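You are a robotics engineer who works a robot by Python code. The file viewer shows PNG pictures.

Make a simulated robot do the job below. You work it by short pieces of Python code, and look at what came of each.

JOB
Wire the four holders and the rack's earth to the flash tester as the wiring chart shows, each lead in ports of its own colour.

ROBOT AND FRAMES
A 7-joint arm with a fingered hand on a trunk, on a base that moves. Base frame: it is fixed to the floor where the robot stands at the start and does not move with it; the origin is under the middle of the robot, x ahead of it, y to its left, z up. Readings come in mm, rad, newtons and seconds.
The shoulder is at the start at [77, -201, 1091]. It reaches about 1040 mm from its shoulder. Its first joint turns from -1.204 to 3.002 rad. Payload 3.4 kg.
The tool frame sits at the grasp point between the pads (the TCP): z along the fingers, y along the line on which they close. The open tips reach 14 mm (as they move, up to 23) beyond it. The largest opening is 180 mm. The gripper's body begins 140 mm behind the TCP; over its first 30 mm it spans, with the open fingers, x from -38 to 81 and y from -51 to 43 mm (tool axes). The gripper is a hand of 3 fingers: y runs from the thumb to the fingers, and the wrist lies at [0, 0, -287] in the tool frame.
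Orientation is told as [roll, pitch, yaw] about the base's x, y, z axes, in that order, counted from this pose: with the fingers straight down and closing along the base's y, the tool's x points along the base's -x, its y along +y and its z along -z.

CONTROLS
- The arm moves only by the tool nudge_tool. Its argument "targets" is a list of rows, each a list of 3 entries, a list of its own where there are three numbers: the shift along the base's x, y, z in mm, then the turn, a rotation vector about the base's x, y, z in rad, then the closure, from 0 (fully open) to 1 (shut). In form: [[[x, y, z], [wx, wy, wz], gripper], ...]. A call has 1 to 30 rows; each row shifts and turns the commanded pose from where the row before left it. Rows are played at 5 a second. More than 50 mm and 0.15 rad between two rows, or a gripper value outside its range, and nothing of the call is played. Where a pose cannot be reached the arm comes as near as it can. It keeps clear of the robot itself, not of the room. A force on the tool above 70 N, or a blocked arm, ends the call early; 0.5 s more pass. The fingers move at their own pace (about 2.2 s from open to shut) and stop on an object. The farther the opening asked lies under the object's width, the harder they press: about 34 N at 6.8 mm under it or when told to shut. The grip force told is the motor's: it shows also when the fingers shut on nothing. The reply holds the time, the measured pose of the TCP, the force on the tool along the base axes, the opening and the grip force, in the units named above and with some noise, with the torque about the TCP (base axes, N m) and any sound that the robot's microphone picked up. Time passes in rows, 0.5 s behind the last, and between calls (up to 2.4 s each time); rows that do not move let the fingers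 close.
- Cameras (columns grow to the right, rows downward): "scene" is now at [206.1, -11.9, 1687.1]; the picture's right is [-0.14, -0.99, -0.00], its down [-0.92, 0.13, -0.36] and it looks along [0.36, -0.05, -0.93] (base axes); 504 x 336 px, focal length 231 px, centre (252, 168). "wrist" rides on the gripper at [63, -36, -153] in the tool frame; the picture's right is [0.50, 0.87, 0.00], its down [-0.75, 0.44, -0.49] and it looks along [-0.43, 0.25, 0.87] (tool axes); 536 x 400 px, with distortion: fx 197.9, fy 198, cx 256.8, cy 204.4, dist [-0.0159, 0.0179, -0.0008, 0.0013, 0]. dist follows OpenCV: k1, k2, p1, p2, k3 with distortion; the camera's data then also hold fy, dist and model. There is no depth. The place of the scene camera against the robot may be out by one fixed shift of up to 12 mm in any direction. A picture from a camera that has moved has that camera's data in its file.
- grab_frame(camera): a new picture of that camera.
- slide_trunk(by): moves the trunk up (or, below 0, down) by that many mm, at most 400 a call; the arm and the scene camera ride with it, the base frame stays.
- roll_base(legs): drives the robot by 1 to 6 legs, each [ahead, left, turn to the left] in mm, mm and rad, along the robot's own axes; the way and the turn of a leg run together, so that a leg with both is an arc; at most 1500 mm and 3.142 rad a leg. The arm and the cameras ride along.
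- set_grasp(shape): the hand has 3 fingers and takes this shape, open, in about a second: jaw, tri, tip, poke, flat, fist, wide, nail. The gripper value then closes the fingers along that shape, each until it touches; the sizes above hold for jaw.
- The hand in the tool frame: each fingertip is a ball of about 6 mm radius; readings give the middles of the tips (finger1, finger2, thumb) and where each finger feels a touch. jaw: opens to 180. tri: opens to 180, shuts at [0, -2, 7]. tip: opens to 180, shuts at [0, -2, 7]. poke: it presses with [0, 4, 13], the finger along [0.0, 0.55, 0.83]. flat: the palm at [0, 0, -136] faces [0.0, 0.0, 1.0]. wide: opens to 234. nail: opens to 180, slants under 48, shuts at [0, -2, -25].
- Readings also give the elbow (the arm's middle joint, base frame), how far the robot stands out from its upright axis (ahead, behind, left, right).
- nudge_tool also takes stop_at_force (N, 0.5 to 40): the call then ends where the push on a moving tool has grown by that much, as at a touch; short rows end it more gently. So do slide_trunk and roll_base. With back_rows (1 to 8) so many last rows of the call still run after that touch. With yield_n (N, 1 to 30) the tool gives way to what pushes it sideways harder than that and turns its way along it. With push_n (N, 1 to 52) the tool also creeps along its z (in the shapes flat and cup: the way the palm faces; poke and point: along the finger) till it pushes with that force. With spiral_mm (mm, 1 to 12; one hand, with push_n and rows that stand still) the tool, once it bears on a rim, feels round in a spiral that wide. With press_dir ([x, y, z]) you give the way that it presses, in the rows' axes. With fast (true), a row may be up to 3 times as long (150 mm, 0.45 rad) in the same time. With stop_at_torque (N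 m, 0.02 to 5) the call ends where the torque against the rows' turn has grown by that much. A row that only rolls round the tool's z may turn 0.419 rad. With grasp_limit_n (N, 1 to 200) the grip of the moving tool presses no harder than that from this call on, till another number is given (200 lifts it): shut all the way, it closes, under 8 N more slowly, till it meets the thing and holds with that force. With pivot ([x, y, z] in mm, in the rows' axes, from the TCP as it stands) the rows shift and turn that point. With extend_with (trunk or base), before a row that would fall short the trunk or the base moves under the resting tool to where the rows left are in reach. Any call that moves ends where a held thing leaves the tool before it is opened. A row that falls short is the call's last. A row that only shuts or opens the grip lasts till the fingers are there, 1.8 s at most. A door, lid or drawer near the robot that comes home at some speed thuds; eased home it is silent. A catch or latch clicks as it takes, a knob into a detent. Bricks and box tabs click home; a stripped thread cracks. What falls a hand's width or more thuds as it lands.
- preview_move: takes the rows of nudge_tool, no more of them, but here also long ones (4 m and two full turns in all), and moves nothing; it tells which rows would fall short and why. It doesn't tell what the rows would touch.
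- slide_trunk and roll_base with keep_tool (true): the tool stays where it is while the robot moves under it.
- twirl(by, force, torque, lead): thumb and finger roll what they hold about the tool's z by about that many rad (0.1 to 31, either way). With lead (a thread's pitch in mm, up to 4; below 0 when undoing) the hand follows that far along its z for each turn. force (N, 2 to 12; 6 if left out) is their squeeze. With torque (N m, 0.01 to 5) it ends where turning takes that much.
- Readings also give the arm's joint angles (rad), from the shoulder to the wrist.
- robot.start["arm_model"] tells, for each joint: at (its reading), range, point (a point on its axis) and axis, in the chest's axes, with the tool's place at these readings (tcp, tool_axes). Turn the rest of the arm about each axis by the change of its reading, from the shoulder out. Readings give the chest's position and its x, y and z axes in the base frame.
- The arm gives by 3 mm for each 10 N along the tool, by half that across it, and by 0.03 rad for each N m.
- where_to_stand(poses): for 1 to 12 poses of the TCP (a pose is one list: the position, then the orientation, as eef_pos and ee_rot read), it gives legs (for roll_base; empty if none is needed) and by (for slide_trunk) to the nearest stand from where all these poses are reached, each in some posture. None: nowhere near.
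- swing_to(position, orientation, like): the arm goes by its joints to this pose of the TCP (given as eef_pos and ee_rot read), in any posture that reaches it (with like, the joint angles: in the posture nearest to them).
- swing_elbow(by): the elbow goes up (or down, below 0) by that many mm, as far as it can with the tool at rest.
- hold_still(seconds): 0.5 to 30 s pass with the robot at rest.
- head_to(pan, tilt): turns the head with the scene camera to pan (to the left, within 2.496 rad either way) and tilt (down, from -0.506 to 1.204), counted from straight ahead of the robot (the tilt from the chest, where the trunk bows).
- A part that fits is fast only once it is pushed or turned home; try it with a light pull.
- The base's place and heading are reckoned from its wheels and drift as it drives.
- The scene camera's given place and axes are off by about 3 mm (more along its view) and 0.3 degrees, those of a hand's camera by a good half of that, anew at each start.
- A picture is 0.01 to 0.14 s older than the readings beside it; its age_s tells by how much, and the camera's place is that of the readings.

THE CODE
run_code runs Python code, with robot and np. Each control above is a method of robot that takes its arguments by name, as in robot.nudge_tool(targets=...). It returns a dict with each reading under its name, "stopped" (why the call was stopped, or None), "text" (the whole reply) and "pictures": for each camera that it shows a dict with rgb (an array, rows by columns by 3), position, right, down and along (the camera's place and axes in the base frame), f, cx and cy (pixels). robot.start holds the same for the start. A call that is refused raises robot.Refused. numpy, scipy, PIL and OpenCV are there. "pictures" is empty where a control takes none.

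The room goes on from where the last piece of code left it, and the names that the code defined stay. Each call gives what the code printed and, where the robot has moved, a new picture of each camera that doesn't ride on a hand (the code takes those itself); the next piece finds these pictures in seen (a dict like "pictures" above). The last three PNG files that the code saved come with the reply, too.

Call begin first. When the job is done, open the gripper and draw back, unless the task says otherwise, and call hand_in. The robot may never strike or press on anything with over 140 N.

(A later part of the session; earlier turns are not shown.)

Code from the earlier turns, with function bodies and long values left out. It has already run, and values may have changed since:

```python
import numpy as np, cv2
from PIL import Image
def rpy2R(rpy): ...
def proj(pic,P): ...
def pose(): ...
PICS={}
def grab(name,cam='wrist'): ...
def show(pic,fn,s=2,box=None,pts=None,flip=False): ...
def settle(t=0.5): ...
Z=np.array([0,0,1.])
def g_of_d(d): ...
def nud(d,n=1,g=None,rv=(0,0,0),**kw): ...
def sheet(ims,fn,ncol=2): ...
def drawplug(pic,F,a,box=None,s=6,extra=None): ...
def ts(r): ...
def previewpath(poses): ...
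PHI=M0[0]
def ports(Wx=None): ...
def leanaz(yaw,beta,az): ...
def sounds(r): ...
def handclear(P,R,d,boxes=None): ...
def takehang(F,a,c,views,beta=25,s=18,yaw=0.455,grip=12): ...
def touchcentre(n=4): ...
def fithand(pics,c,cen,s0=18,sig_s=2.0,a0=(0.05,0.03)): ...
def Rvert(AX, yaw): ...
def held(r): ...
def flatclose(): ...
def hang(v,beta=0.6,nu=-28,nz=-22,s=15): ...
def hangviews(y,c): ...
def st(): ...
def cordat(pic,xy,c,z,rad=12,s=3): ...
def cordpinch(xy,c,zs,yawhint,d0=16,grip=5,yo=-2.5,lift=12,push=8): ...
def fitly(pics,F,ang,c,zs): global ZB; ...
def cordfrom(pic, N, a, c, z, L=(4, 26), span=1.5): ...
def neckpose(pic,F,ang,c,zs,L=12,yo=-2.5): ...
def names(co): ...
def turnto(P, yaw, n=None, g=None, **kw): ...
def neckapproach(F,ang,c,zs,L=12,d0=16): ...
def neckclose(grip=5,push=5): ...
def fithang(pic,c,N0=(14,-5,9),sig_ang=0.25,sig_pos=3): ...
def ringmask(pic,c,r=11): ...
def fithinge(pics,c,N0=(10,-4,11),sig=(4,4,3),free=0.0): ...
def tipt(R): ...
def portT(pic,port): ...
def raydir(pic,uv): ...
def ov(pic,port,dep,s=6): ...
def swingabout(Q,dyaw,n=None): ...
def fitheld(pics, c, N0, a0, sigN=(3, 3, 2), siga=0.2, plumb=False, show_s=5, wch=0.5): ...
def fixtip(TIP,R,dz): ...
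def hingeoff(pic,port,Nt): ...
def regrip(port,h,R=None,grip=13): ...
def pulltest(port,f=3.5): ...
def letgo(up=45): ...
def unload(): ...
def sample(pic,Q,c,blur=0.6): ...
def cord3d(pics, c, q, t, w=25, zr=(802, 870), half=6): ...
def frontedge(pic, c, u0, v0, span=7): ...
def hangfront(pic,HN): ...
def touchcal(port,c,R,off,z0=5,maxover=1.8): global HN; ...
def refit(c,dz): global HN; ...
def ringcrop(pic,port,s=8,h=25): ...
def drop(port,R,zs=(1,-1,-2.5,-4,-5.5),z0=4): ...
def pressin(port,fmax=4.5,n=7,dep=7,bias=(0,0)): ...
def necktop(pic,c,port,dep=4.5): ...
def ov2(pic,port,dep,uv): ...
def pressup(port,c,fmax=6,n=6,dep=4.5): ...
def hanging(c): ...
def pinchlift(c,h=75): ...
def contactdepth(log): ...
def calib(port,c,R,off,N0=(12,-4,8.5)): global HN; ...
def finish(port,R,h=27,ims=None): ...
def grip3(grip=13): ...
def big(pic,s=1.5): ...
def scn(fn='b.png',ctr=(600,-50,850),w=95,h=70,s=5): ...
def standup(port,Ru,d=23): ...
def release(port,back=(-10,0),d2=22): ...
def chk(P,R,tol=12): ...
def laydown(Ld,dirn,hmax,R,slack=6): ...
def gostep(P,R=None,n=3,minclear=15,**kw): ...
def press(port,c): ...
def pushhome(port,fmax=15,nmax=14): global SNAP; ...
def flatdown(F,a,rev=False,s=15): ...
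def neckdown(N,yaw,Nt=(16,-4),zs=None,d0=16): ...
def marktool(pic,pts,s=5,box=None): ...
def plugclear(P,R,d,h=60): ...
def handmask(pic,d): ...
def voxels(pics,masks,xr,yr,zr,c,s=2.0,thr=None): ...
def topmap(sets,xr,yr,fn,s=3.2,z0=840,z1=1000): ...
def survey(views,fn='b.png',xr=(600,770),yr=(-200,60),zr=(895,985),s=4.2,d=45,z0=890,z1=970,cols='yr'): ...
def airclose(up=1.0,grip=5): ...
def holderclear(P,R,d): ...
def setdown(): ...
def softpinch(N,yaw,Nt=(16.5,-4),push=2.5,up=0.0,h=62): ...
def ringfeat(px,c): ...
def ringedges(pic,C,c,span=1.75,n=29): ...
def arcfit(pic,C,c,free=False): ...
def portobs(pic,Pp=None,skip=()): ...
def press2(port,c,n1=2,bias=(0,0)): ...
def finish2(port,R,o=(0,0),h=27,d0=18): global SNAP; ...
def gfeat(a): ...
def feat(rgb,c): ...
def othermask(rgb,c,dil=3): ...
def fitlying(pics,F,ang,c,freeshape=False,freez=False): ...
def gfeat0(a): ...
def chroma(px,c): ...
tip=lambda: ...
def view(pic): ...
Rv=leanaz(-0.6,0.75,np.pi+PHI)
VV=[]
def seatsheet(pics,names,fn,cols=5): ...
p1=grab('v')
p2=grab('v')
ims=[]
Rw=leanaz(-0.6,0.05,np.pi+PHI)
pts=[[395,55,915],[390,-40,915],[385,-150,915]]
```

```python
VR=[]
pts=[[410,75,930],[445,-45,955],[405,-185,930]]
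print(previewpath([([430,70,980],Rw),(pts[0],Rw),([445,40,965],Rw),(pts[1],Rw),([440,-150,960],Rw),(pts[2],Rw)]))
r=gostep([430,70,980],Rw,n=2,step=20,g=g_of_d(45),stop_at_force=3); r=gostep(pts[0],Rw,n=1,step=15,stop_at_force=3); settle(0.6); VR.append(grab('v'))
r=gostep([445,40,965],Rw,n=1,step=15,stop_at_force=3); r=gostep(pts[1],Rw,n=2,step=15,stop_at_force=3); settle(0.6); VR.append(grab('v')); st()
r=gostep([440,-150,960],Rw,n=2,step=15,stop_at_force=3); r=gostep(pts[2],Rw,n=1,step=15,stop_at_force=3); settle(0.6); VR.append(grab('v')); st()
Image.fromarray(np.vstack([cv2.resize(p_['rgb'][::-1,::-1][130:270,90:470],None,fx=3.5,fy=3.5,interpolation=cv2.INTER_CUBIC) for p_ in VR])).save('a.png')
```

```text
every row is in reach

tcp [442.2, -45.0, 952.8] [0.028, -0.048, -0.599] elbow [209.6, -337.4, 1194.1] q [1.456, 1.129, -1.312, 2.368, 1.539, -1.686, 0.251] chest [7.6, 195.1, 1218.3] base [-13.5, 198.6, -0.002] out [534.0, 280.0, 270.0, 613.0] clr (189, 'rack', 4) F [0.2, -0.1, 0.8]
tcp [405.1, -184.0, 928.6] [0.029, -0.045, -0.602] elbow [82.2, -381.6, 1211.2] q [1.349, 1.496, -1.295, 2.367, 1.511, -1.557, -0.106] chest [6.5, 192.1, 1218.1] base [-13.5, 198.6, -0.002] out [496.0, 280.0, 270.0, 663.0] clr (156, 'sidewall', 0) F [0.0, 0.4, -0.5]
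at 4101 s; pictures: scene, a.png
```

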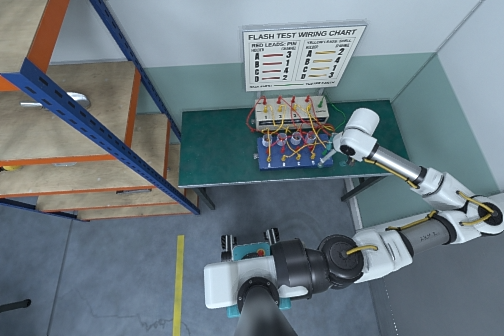

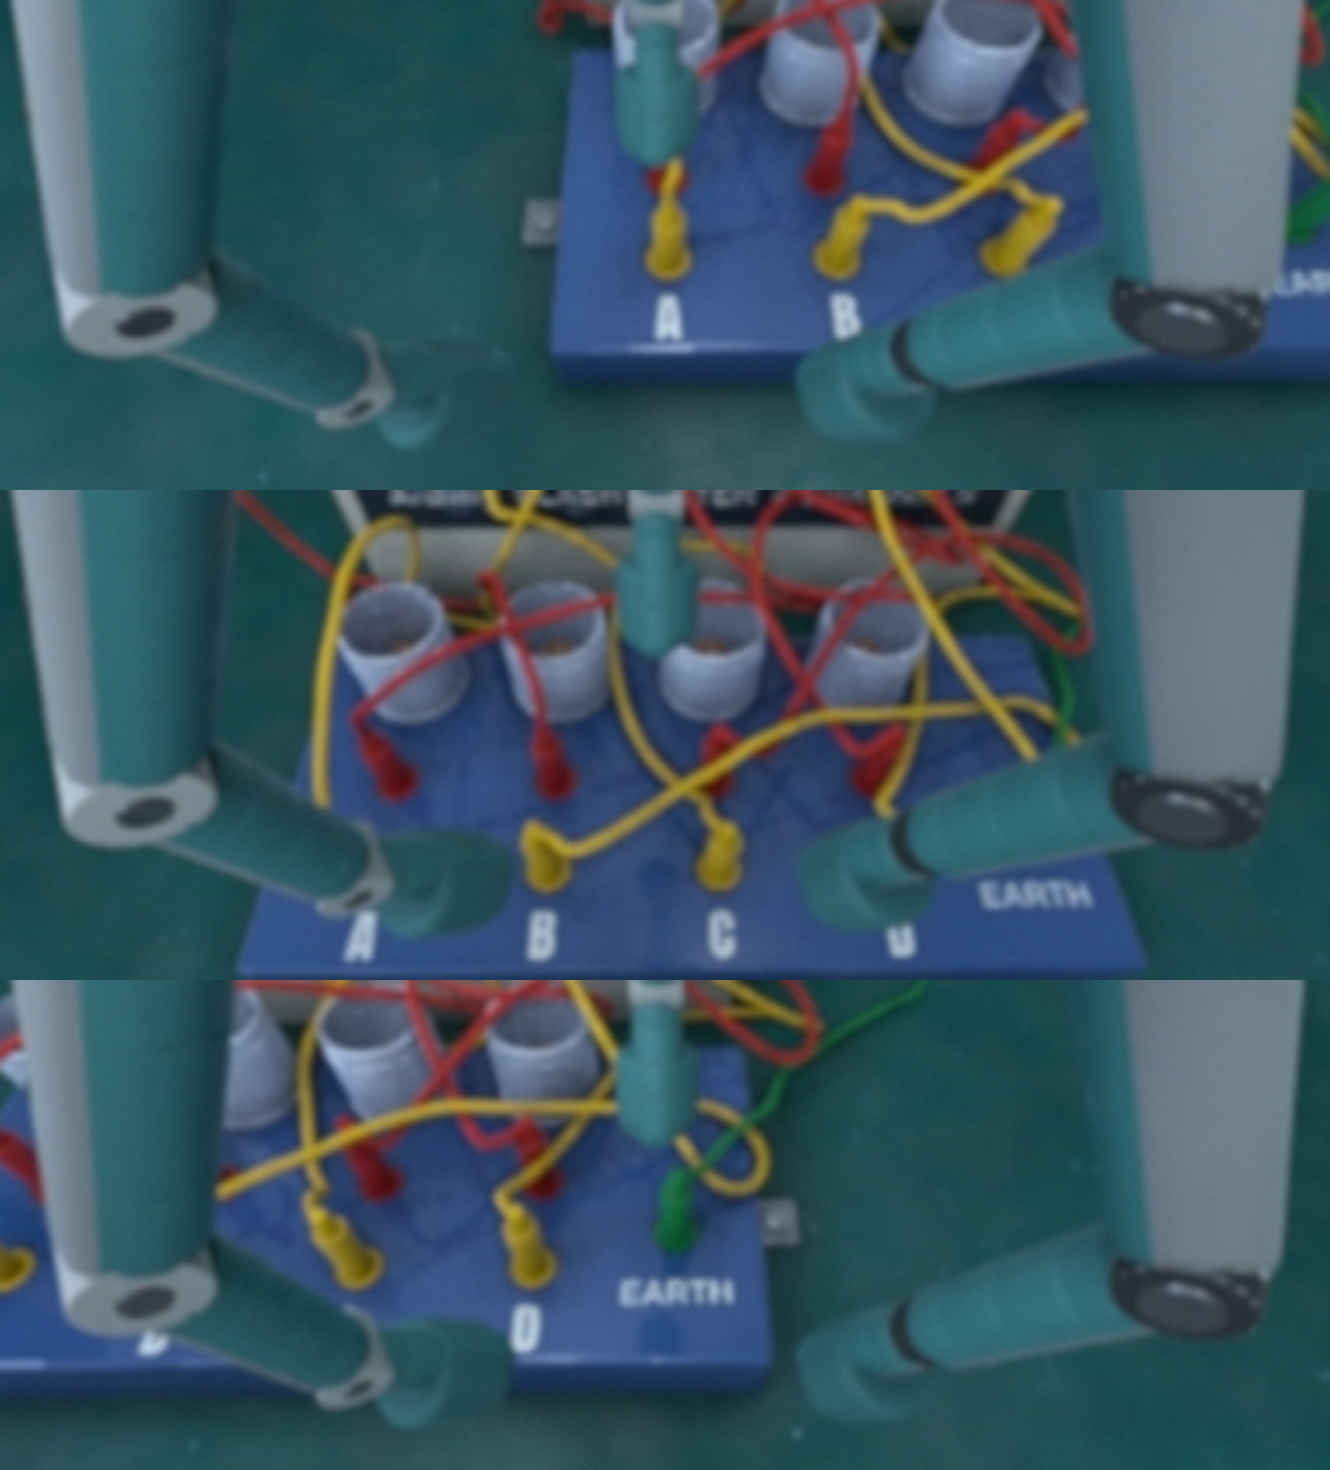

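```python
ims=[]
for n,k in (('Ar',1),('Br',0),('Cr',2),('Dr',2),('Rg',2),('Ay',0),('By',0),('Cy',2),('Dy',2),('Cy',0)):
    p_=VR[k]; T_=ports()[n]; u,v=proj(p_,T_+Z*18)[0].astype(int); im=np.ascontiguousarray(drawplug(p_,T_,-Z,box=(u-18,v-22,u+18,v+22),s=8)[::-1,::-1]); cv2.putText(im,n,(5,25),0,0.9,(255,255,255),2); ims.append(im)
sheet(ims,'a.png',5)
r=gostep([470,-170,1010],Rw,n=2,step=20,stop_at_force=3,g=g_of_d(70))
r=gostep([610,-80,1060],rpy2R([0,0,-0.6]),n=2,step=20,stop_at_force=3,g=g_of_d(70),minclear=30); settle(0.6); pa=grab('v'); st()
Image.fromarray(cv2.resize(pa['rgb'][::-1,::-1][170:400,90:470],None,fx=4,fy=4,interpolation=cv2.INTER_CUBIC)).save('b.png')
```

```text
tcp [610.3, -78.8, 1056.9] [0.004, -0.004, -0.6] elbow [305.3, -264.9, 1244.1] q [1.714, 0.824, -1.339, 1.658, 1.649, -1.857, -0.124] chest [9.8, 193.2, 1212.9] base [-13.5, 198.6, -0.002] out [713.0, 280.0, 270.0, 547.0] clr (100, 'chart', 3) F [-0.2, 0.1, -0.4]
at 4115 s; pictures: scene, a.png, b.png
```

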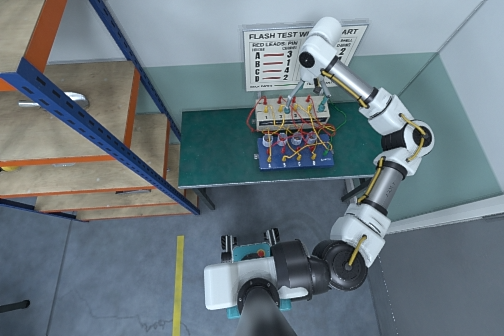

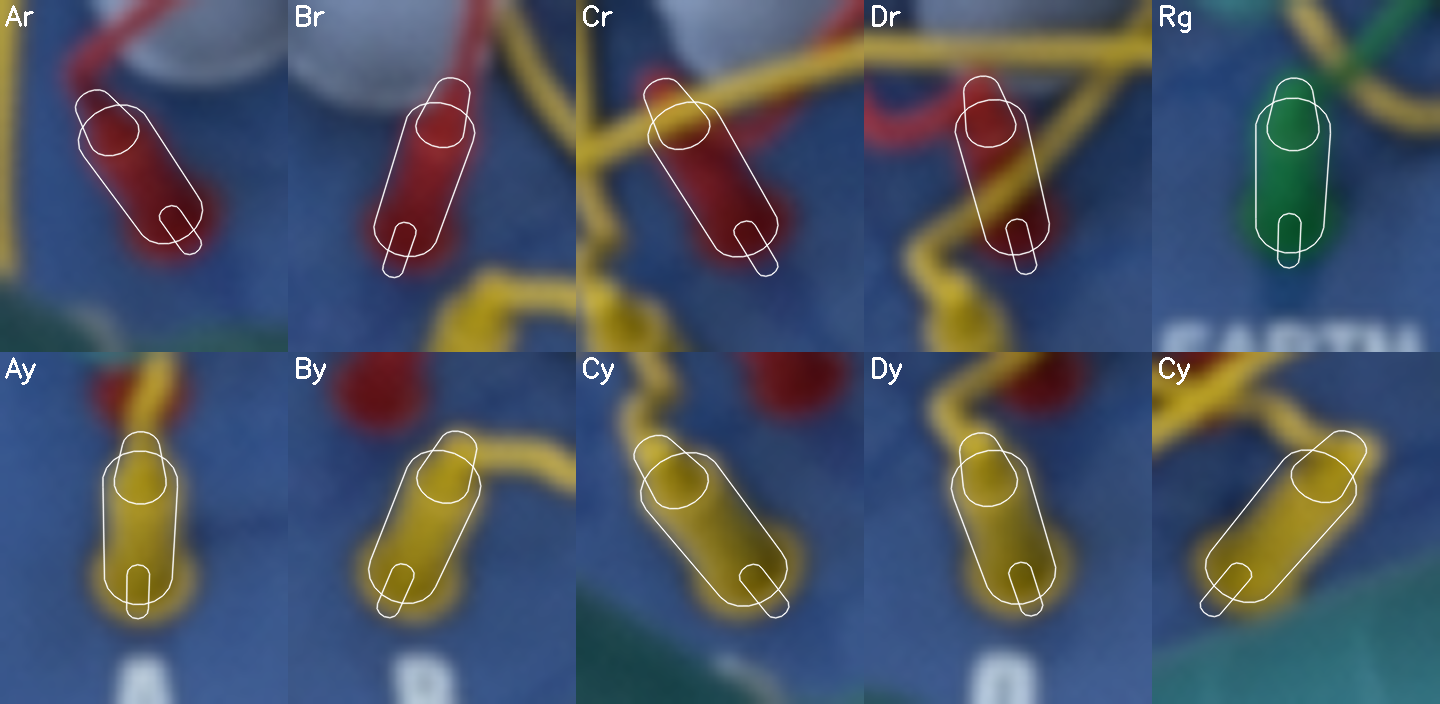

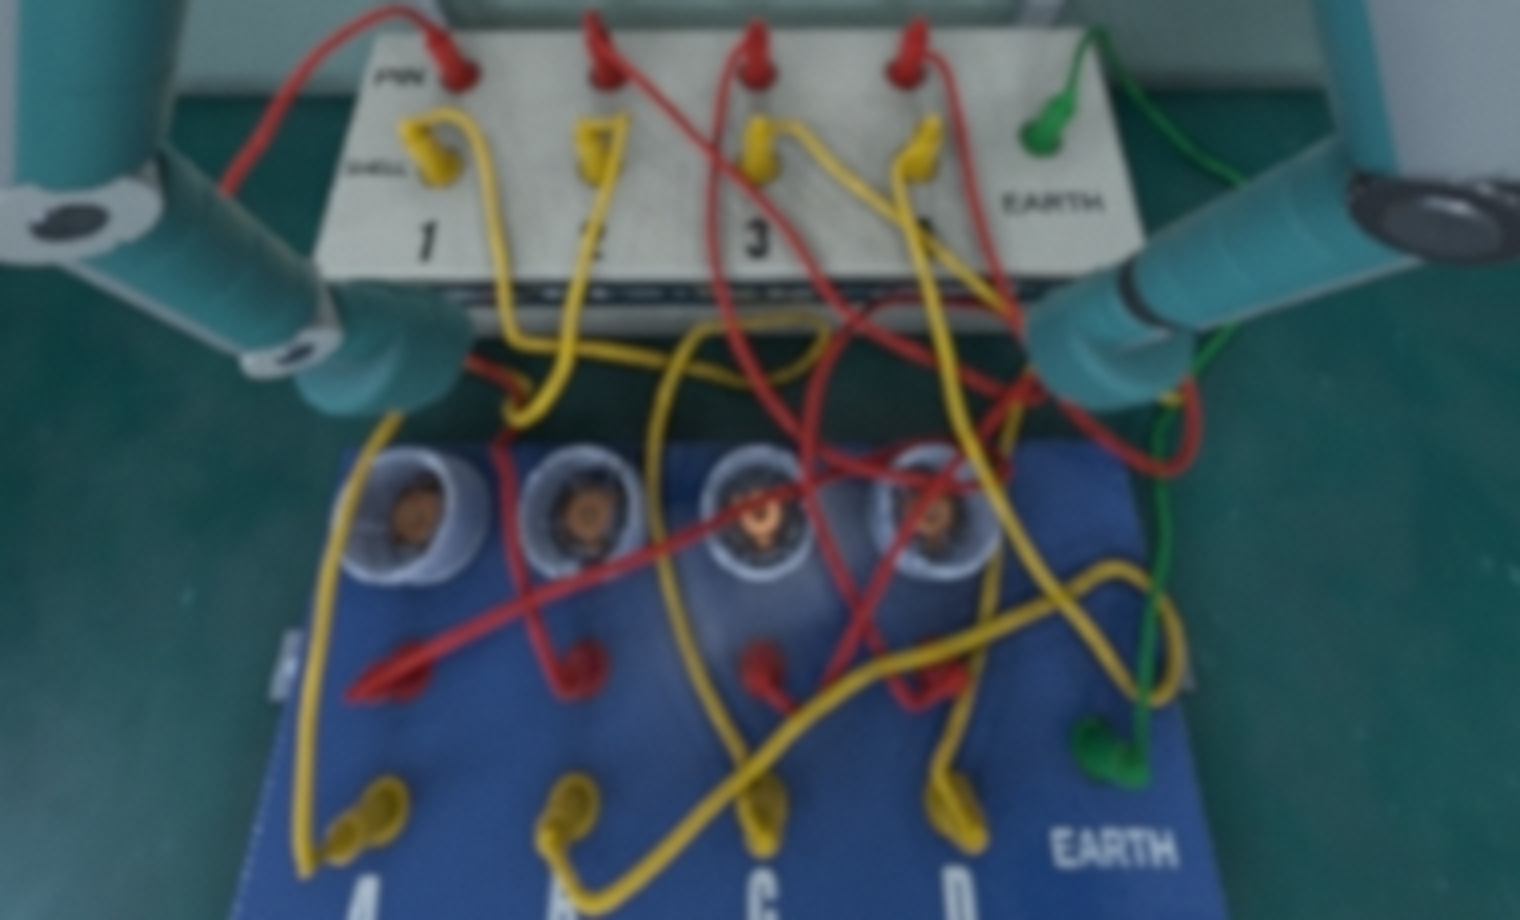

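```python
r=gostep([520,-200,1150],rpy2R([0,0,-0.4]),n=2,step=25,minclear=30); r=gostep([360,-330,1180],rpy2R([0,0,-0.3]),n=2,step=25,minclear=30)
r=nud([0,0,0],4,g=0.0); r=settle(4); st(); ts(r); print(sounds(r))
scn('a.png',(600,-60,900),75,75,7); show(PICS['sc'],'b.png',2)
```

```text
Traceback (most recent call last):
  File "code417", line 1, in <module>
    r=gostep([520,-200,1150],rpy2R([0,0,-0.4]),n=2,step=25,minclear=30); r=gostep([360,-330,1180],rpy2R([0,0,-0.3]),n=2,step=25,minclear=30)
                                                                           ~~~~~~^^^^^^^^^^^^^^^^^^^^^^^^^^^^^^^^^^^^^^^^^^^^^^^^^^^^^^^^^^^
  File "code212", line 5, in gostep
    r=go(p0+(np.array(P)-p0)*i/n,Rot.from_rotvec(rv*i/n).as_matrix()@Ra,**kw)
  File "code19", line 8, in go
    kw.setdefault('quiet',True); r=move(P,R,**kw); chk(P,R); return r
                                                   ~~~^^^^^
  File "code200", line 5, in chk
    if e>tol or ea>0.04: raise RuntimeError(f'short by {e:.1f} mm {ea:.3f} rad; stop={S["r"]["stopped"]} joints={S["r"]["joint angles"]}')
                         ^^^^^^^^^^^^^^^^^^^^^^^^^^^^^^^^^^^^^^^^^^^^^^^^^^^^^^^^^^^^^^^^^^^^^^^^^^^^^^^^^^^^^^^^^^^^^^^^^^^^^^^^^^^^^^^^^
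RuntimeError: short by 27.9 mm 0.014 rad; stop=None joints=[2.964, 1.436, -2.377, 1.957, 1.923, -2.012, -0.731]
at 4122 s; pictures: scene
```

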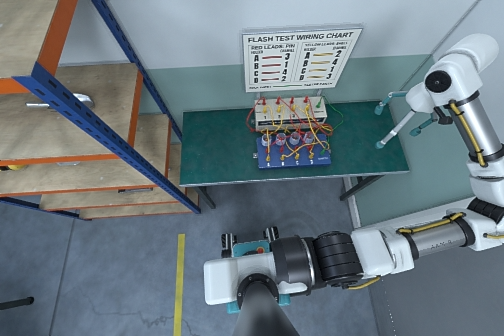

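```python
st(); P_,R_=pose(); print(handclear(P_,R_,110))
r=nud([0,0,0],4,g=0.0); r=settle(4); st(); ts(r); print(sounds(r))
scn('a.png',(600,-60,900),75,75,7); show(PICS['sc'],'b.png',2)
```

```text
tcp [380.8, -311.8, 1175.9] [0.004, 0.002, -0.313] elbow [58.2, -378.8, 1305.7] q [2.964, 1.436, -2.377, 1.957, 1.923, -2.012, -0.731] chest [1.6, 192.0, 1238.9] base [-13.5, 198.6, -0.002] out [484.0, 280.0, 270.0, 661.0] clr (157, 'sidewall', 0) F [-0.3, -0.1, 0.0]
(181.1, 'sidewall')
tcp [380.7, -311.9, 1176.0] [0.002, 0.001, -0.313] elbow [58.2, -378.8, 1305.7] q [2.962, 1.435, -2.375, 1.957, 1.923, -2.012, -0.73] chest [1.6, 192.0, 1238.9] base [-13.5, 198.6, -0.002] out [497.0, 280.0, 270.0, 661.0] clr (157, 'sidewall', 0) F [-0.2, 0.4, -0.5]
F [-0.2, 0.4, -0.5] w 180.1 gf 0.0 tips [[84, 48, 7], [-84, 50, 7], [0, -96, 6]] touch None 
[]
at 4128 s; pictures: scene, a.png, b.png
```

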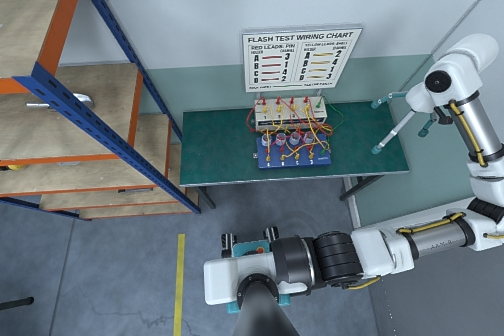

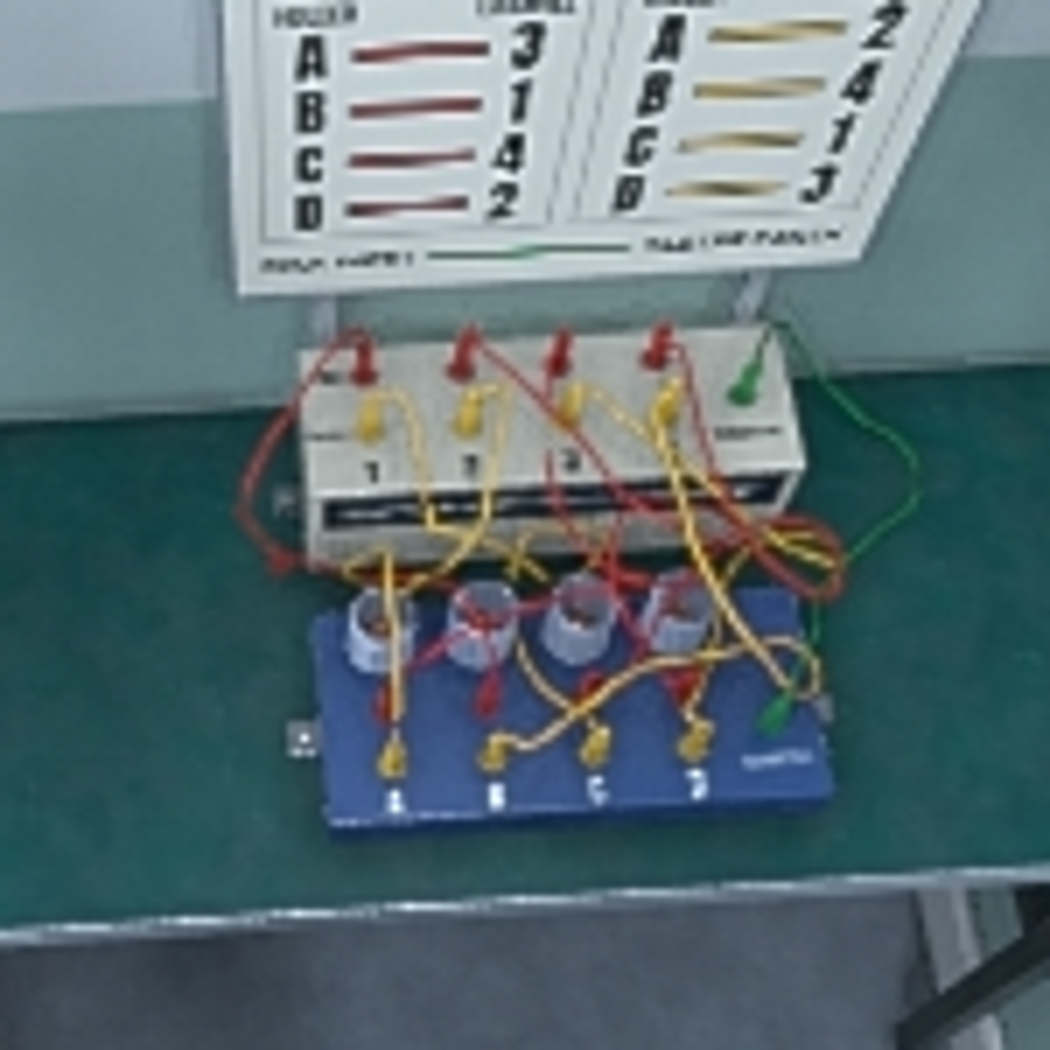

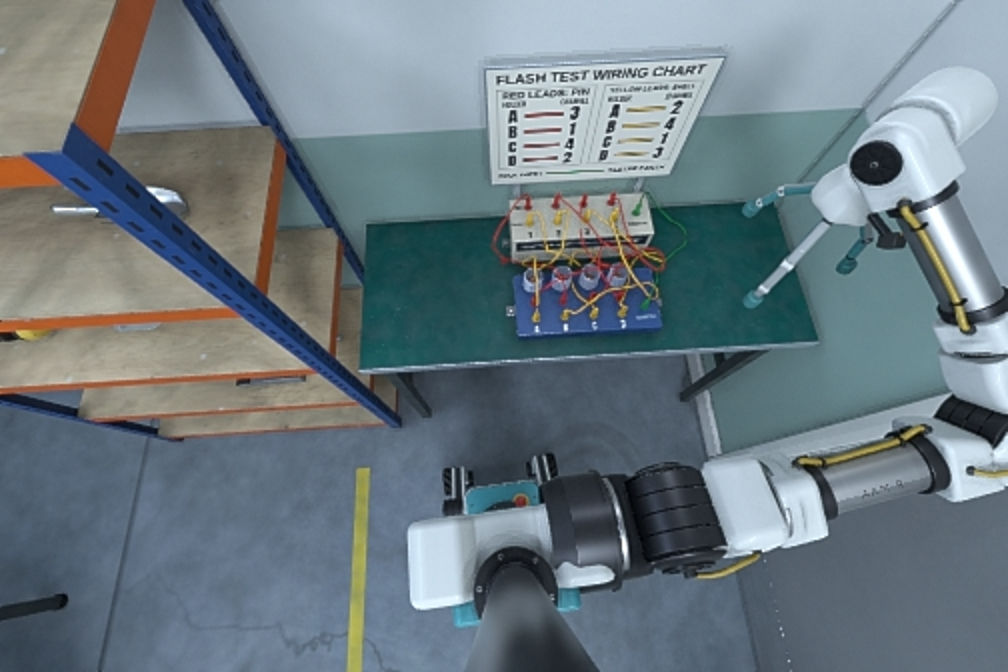

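Request:
hand_in()

```text
Handed in.
```

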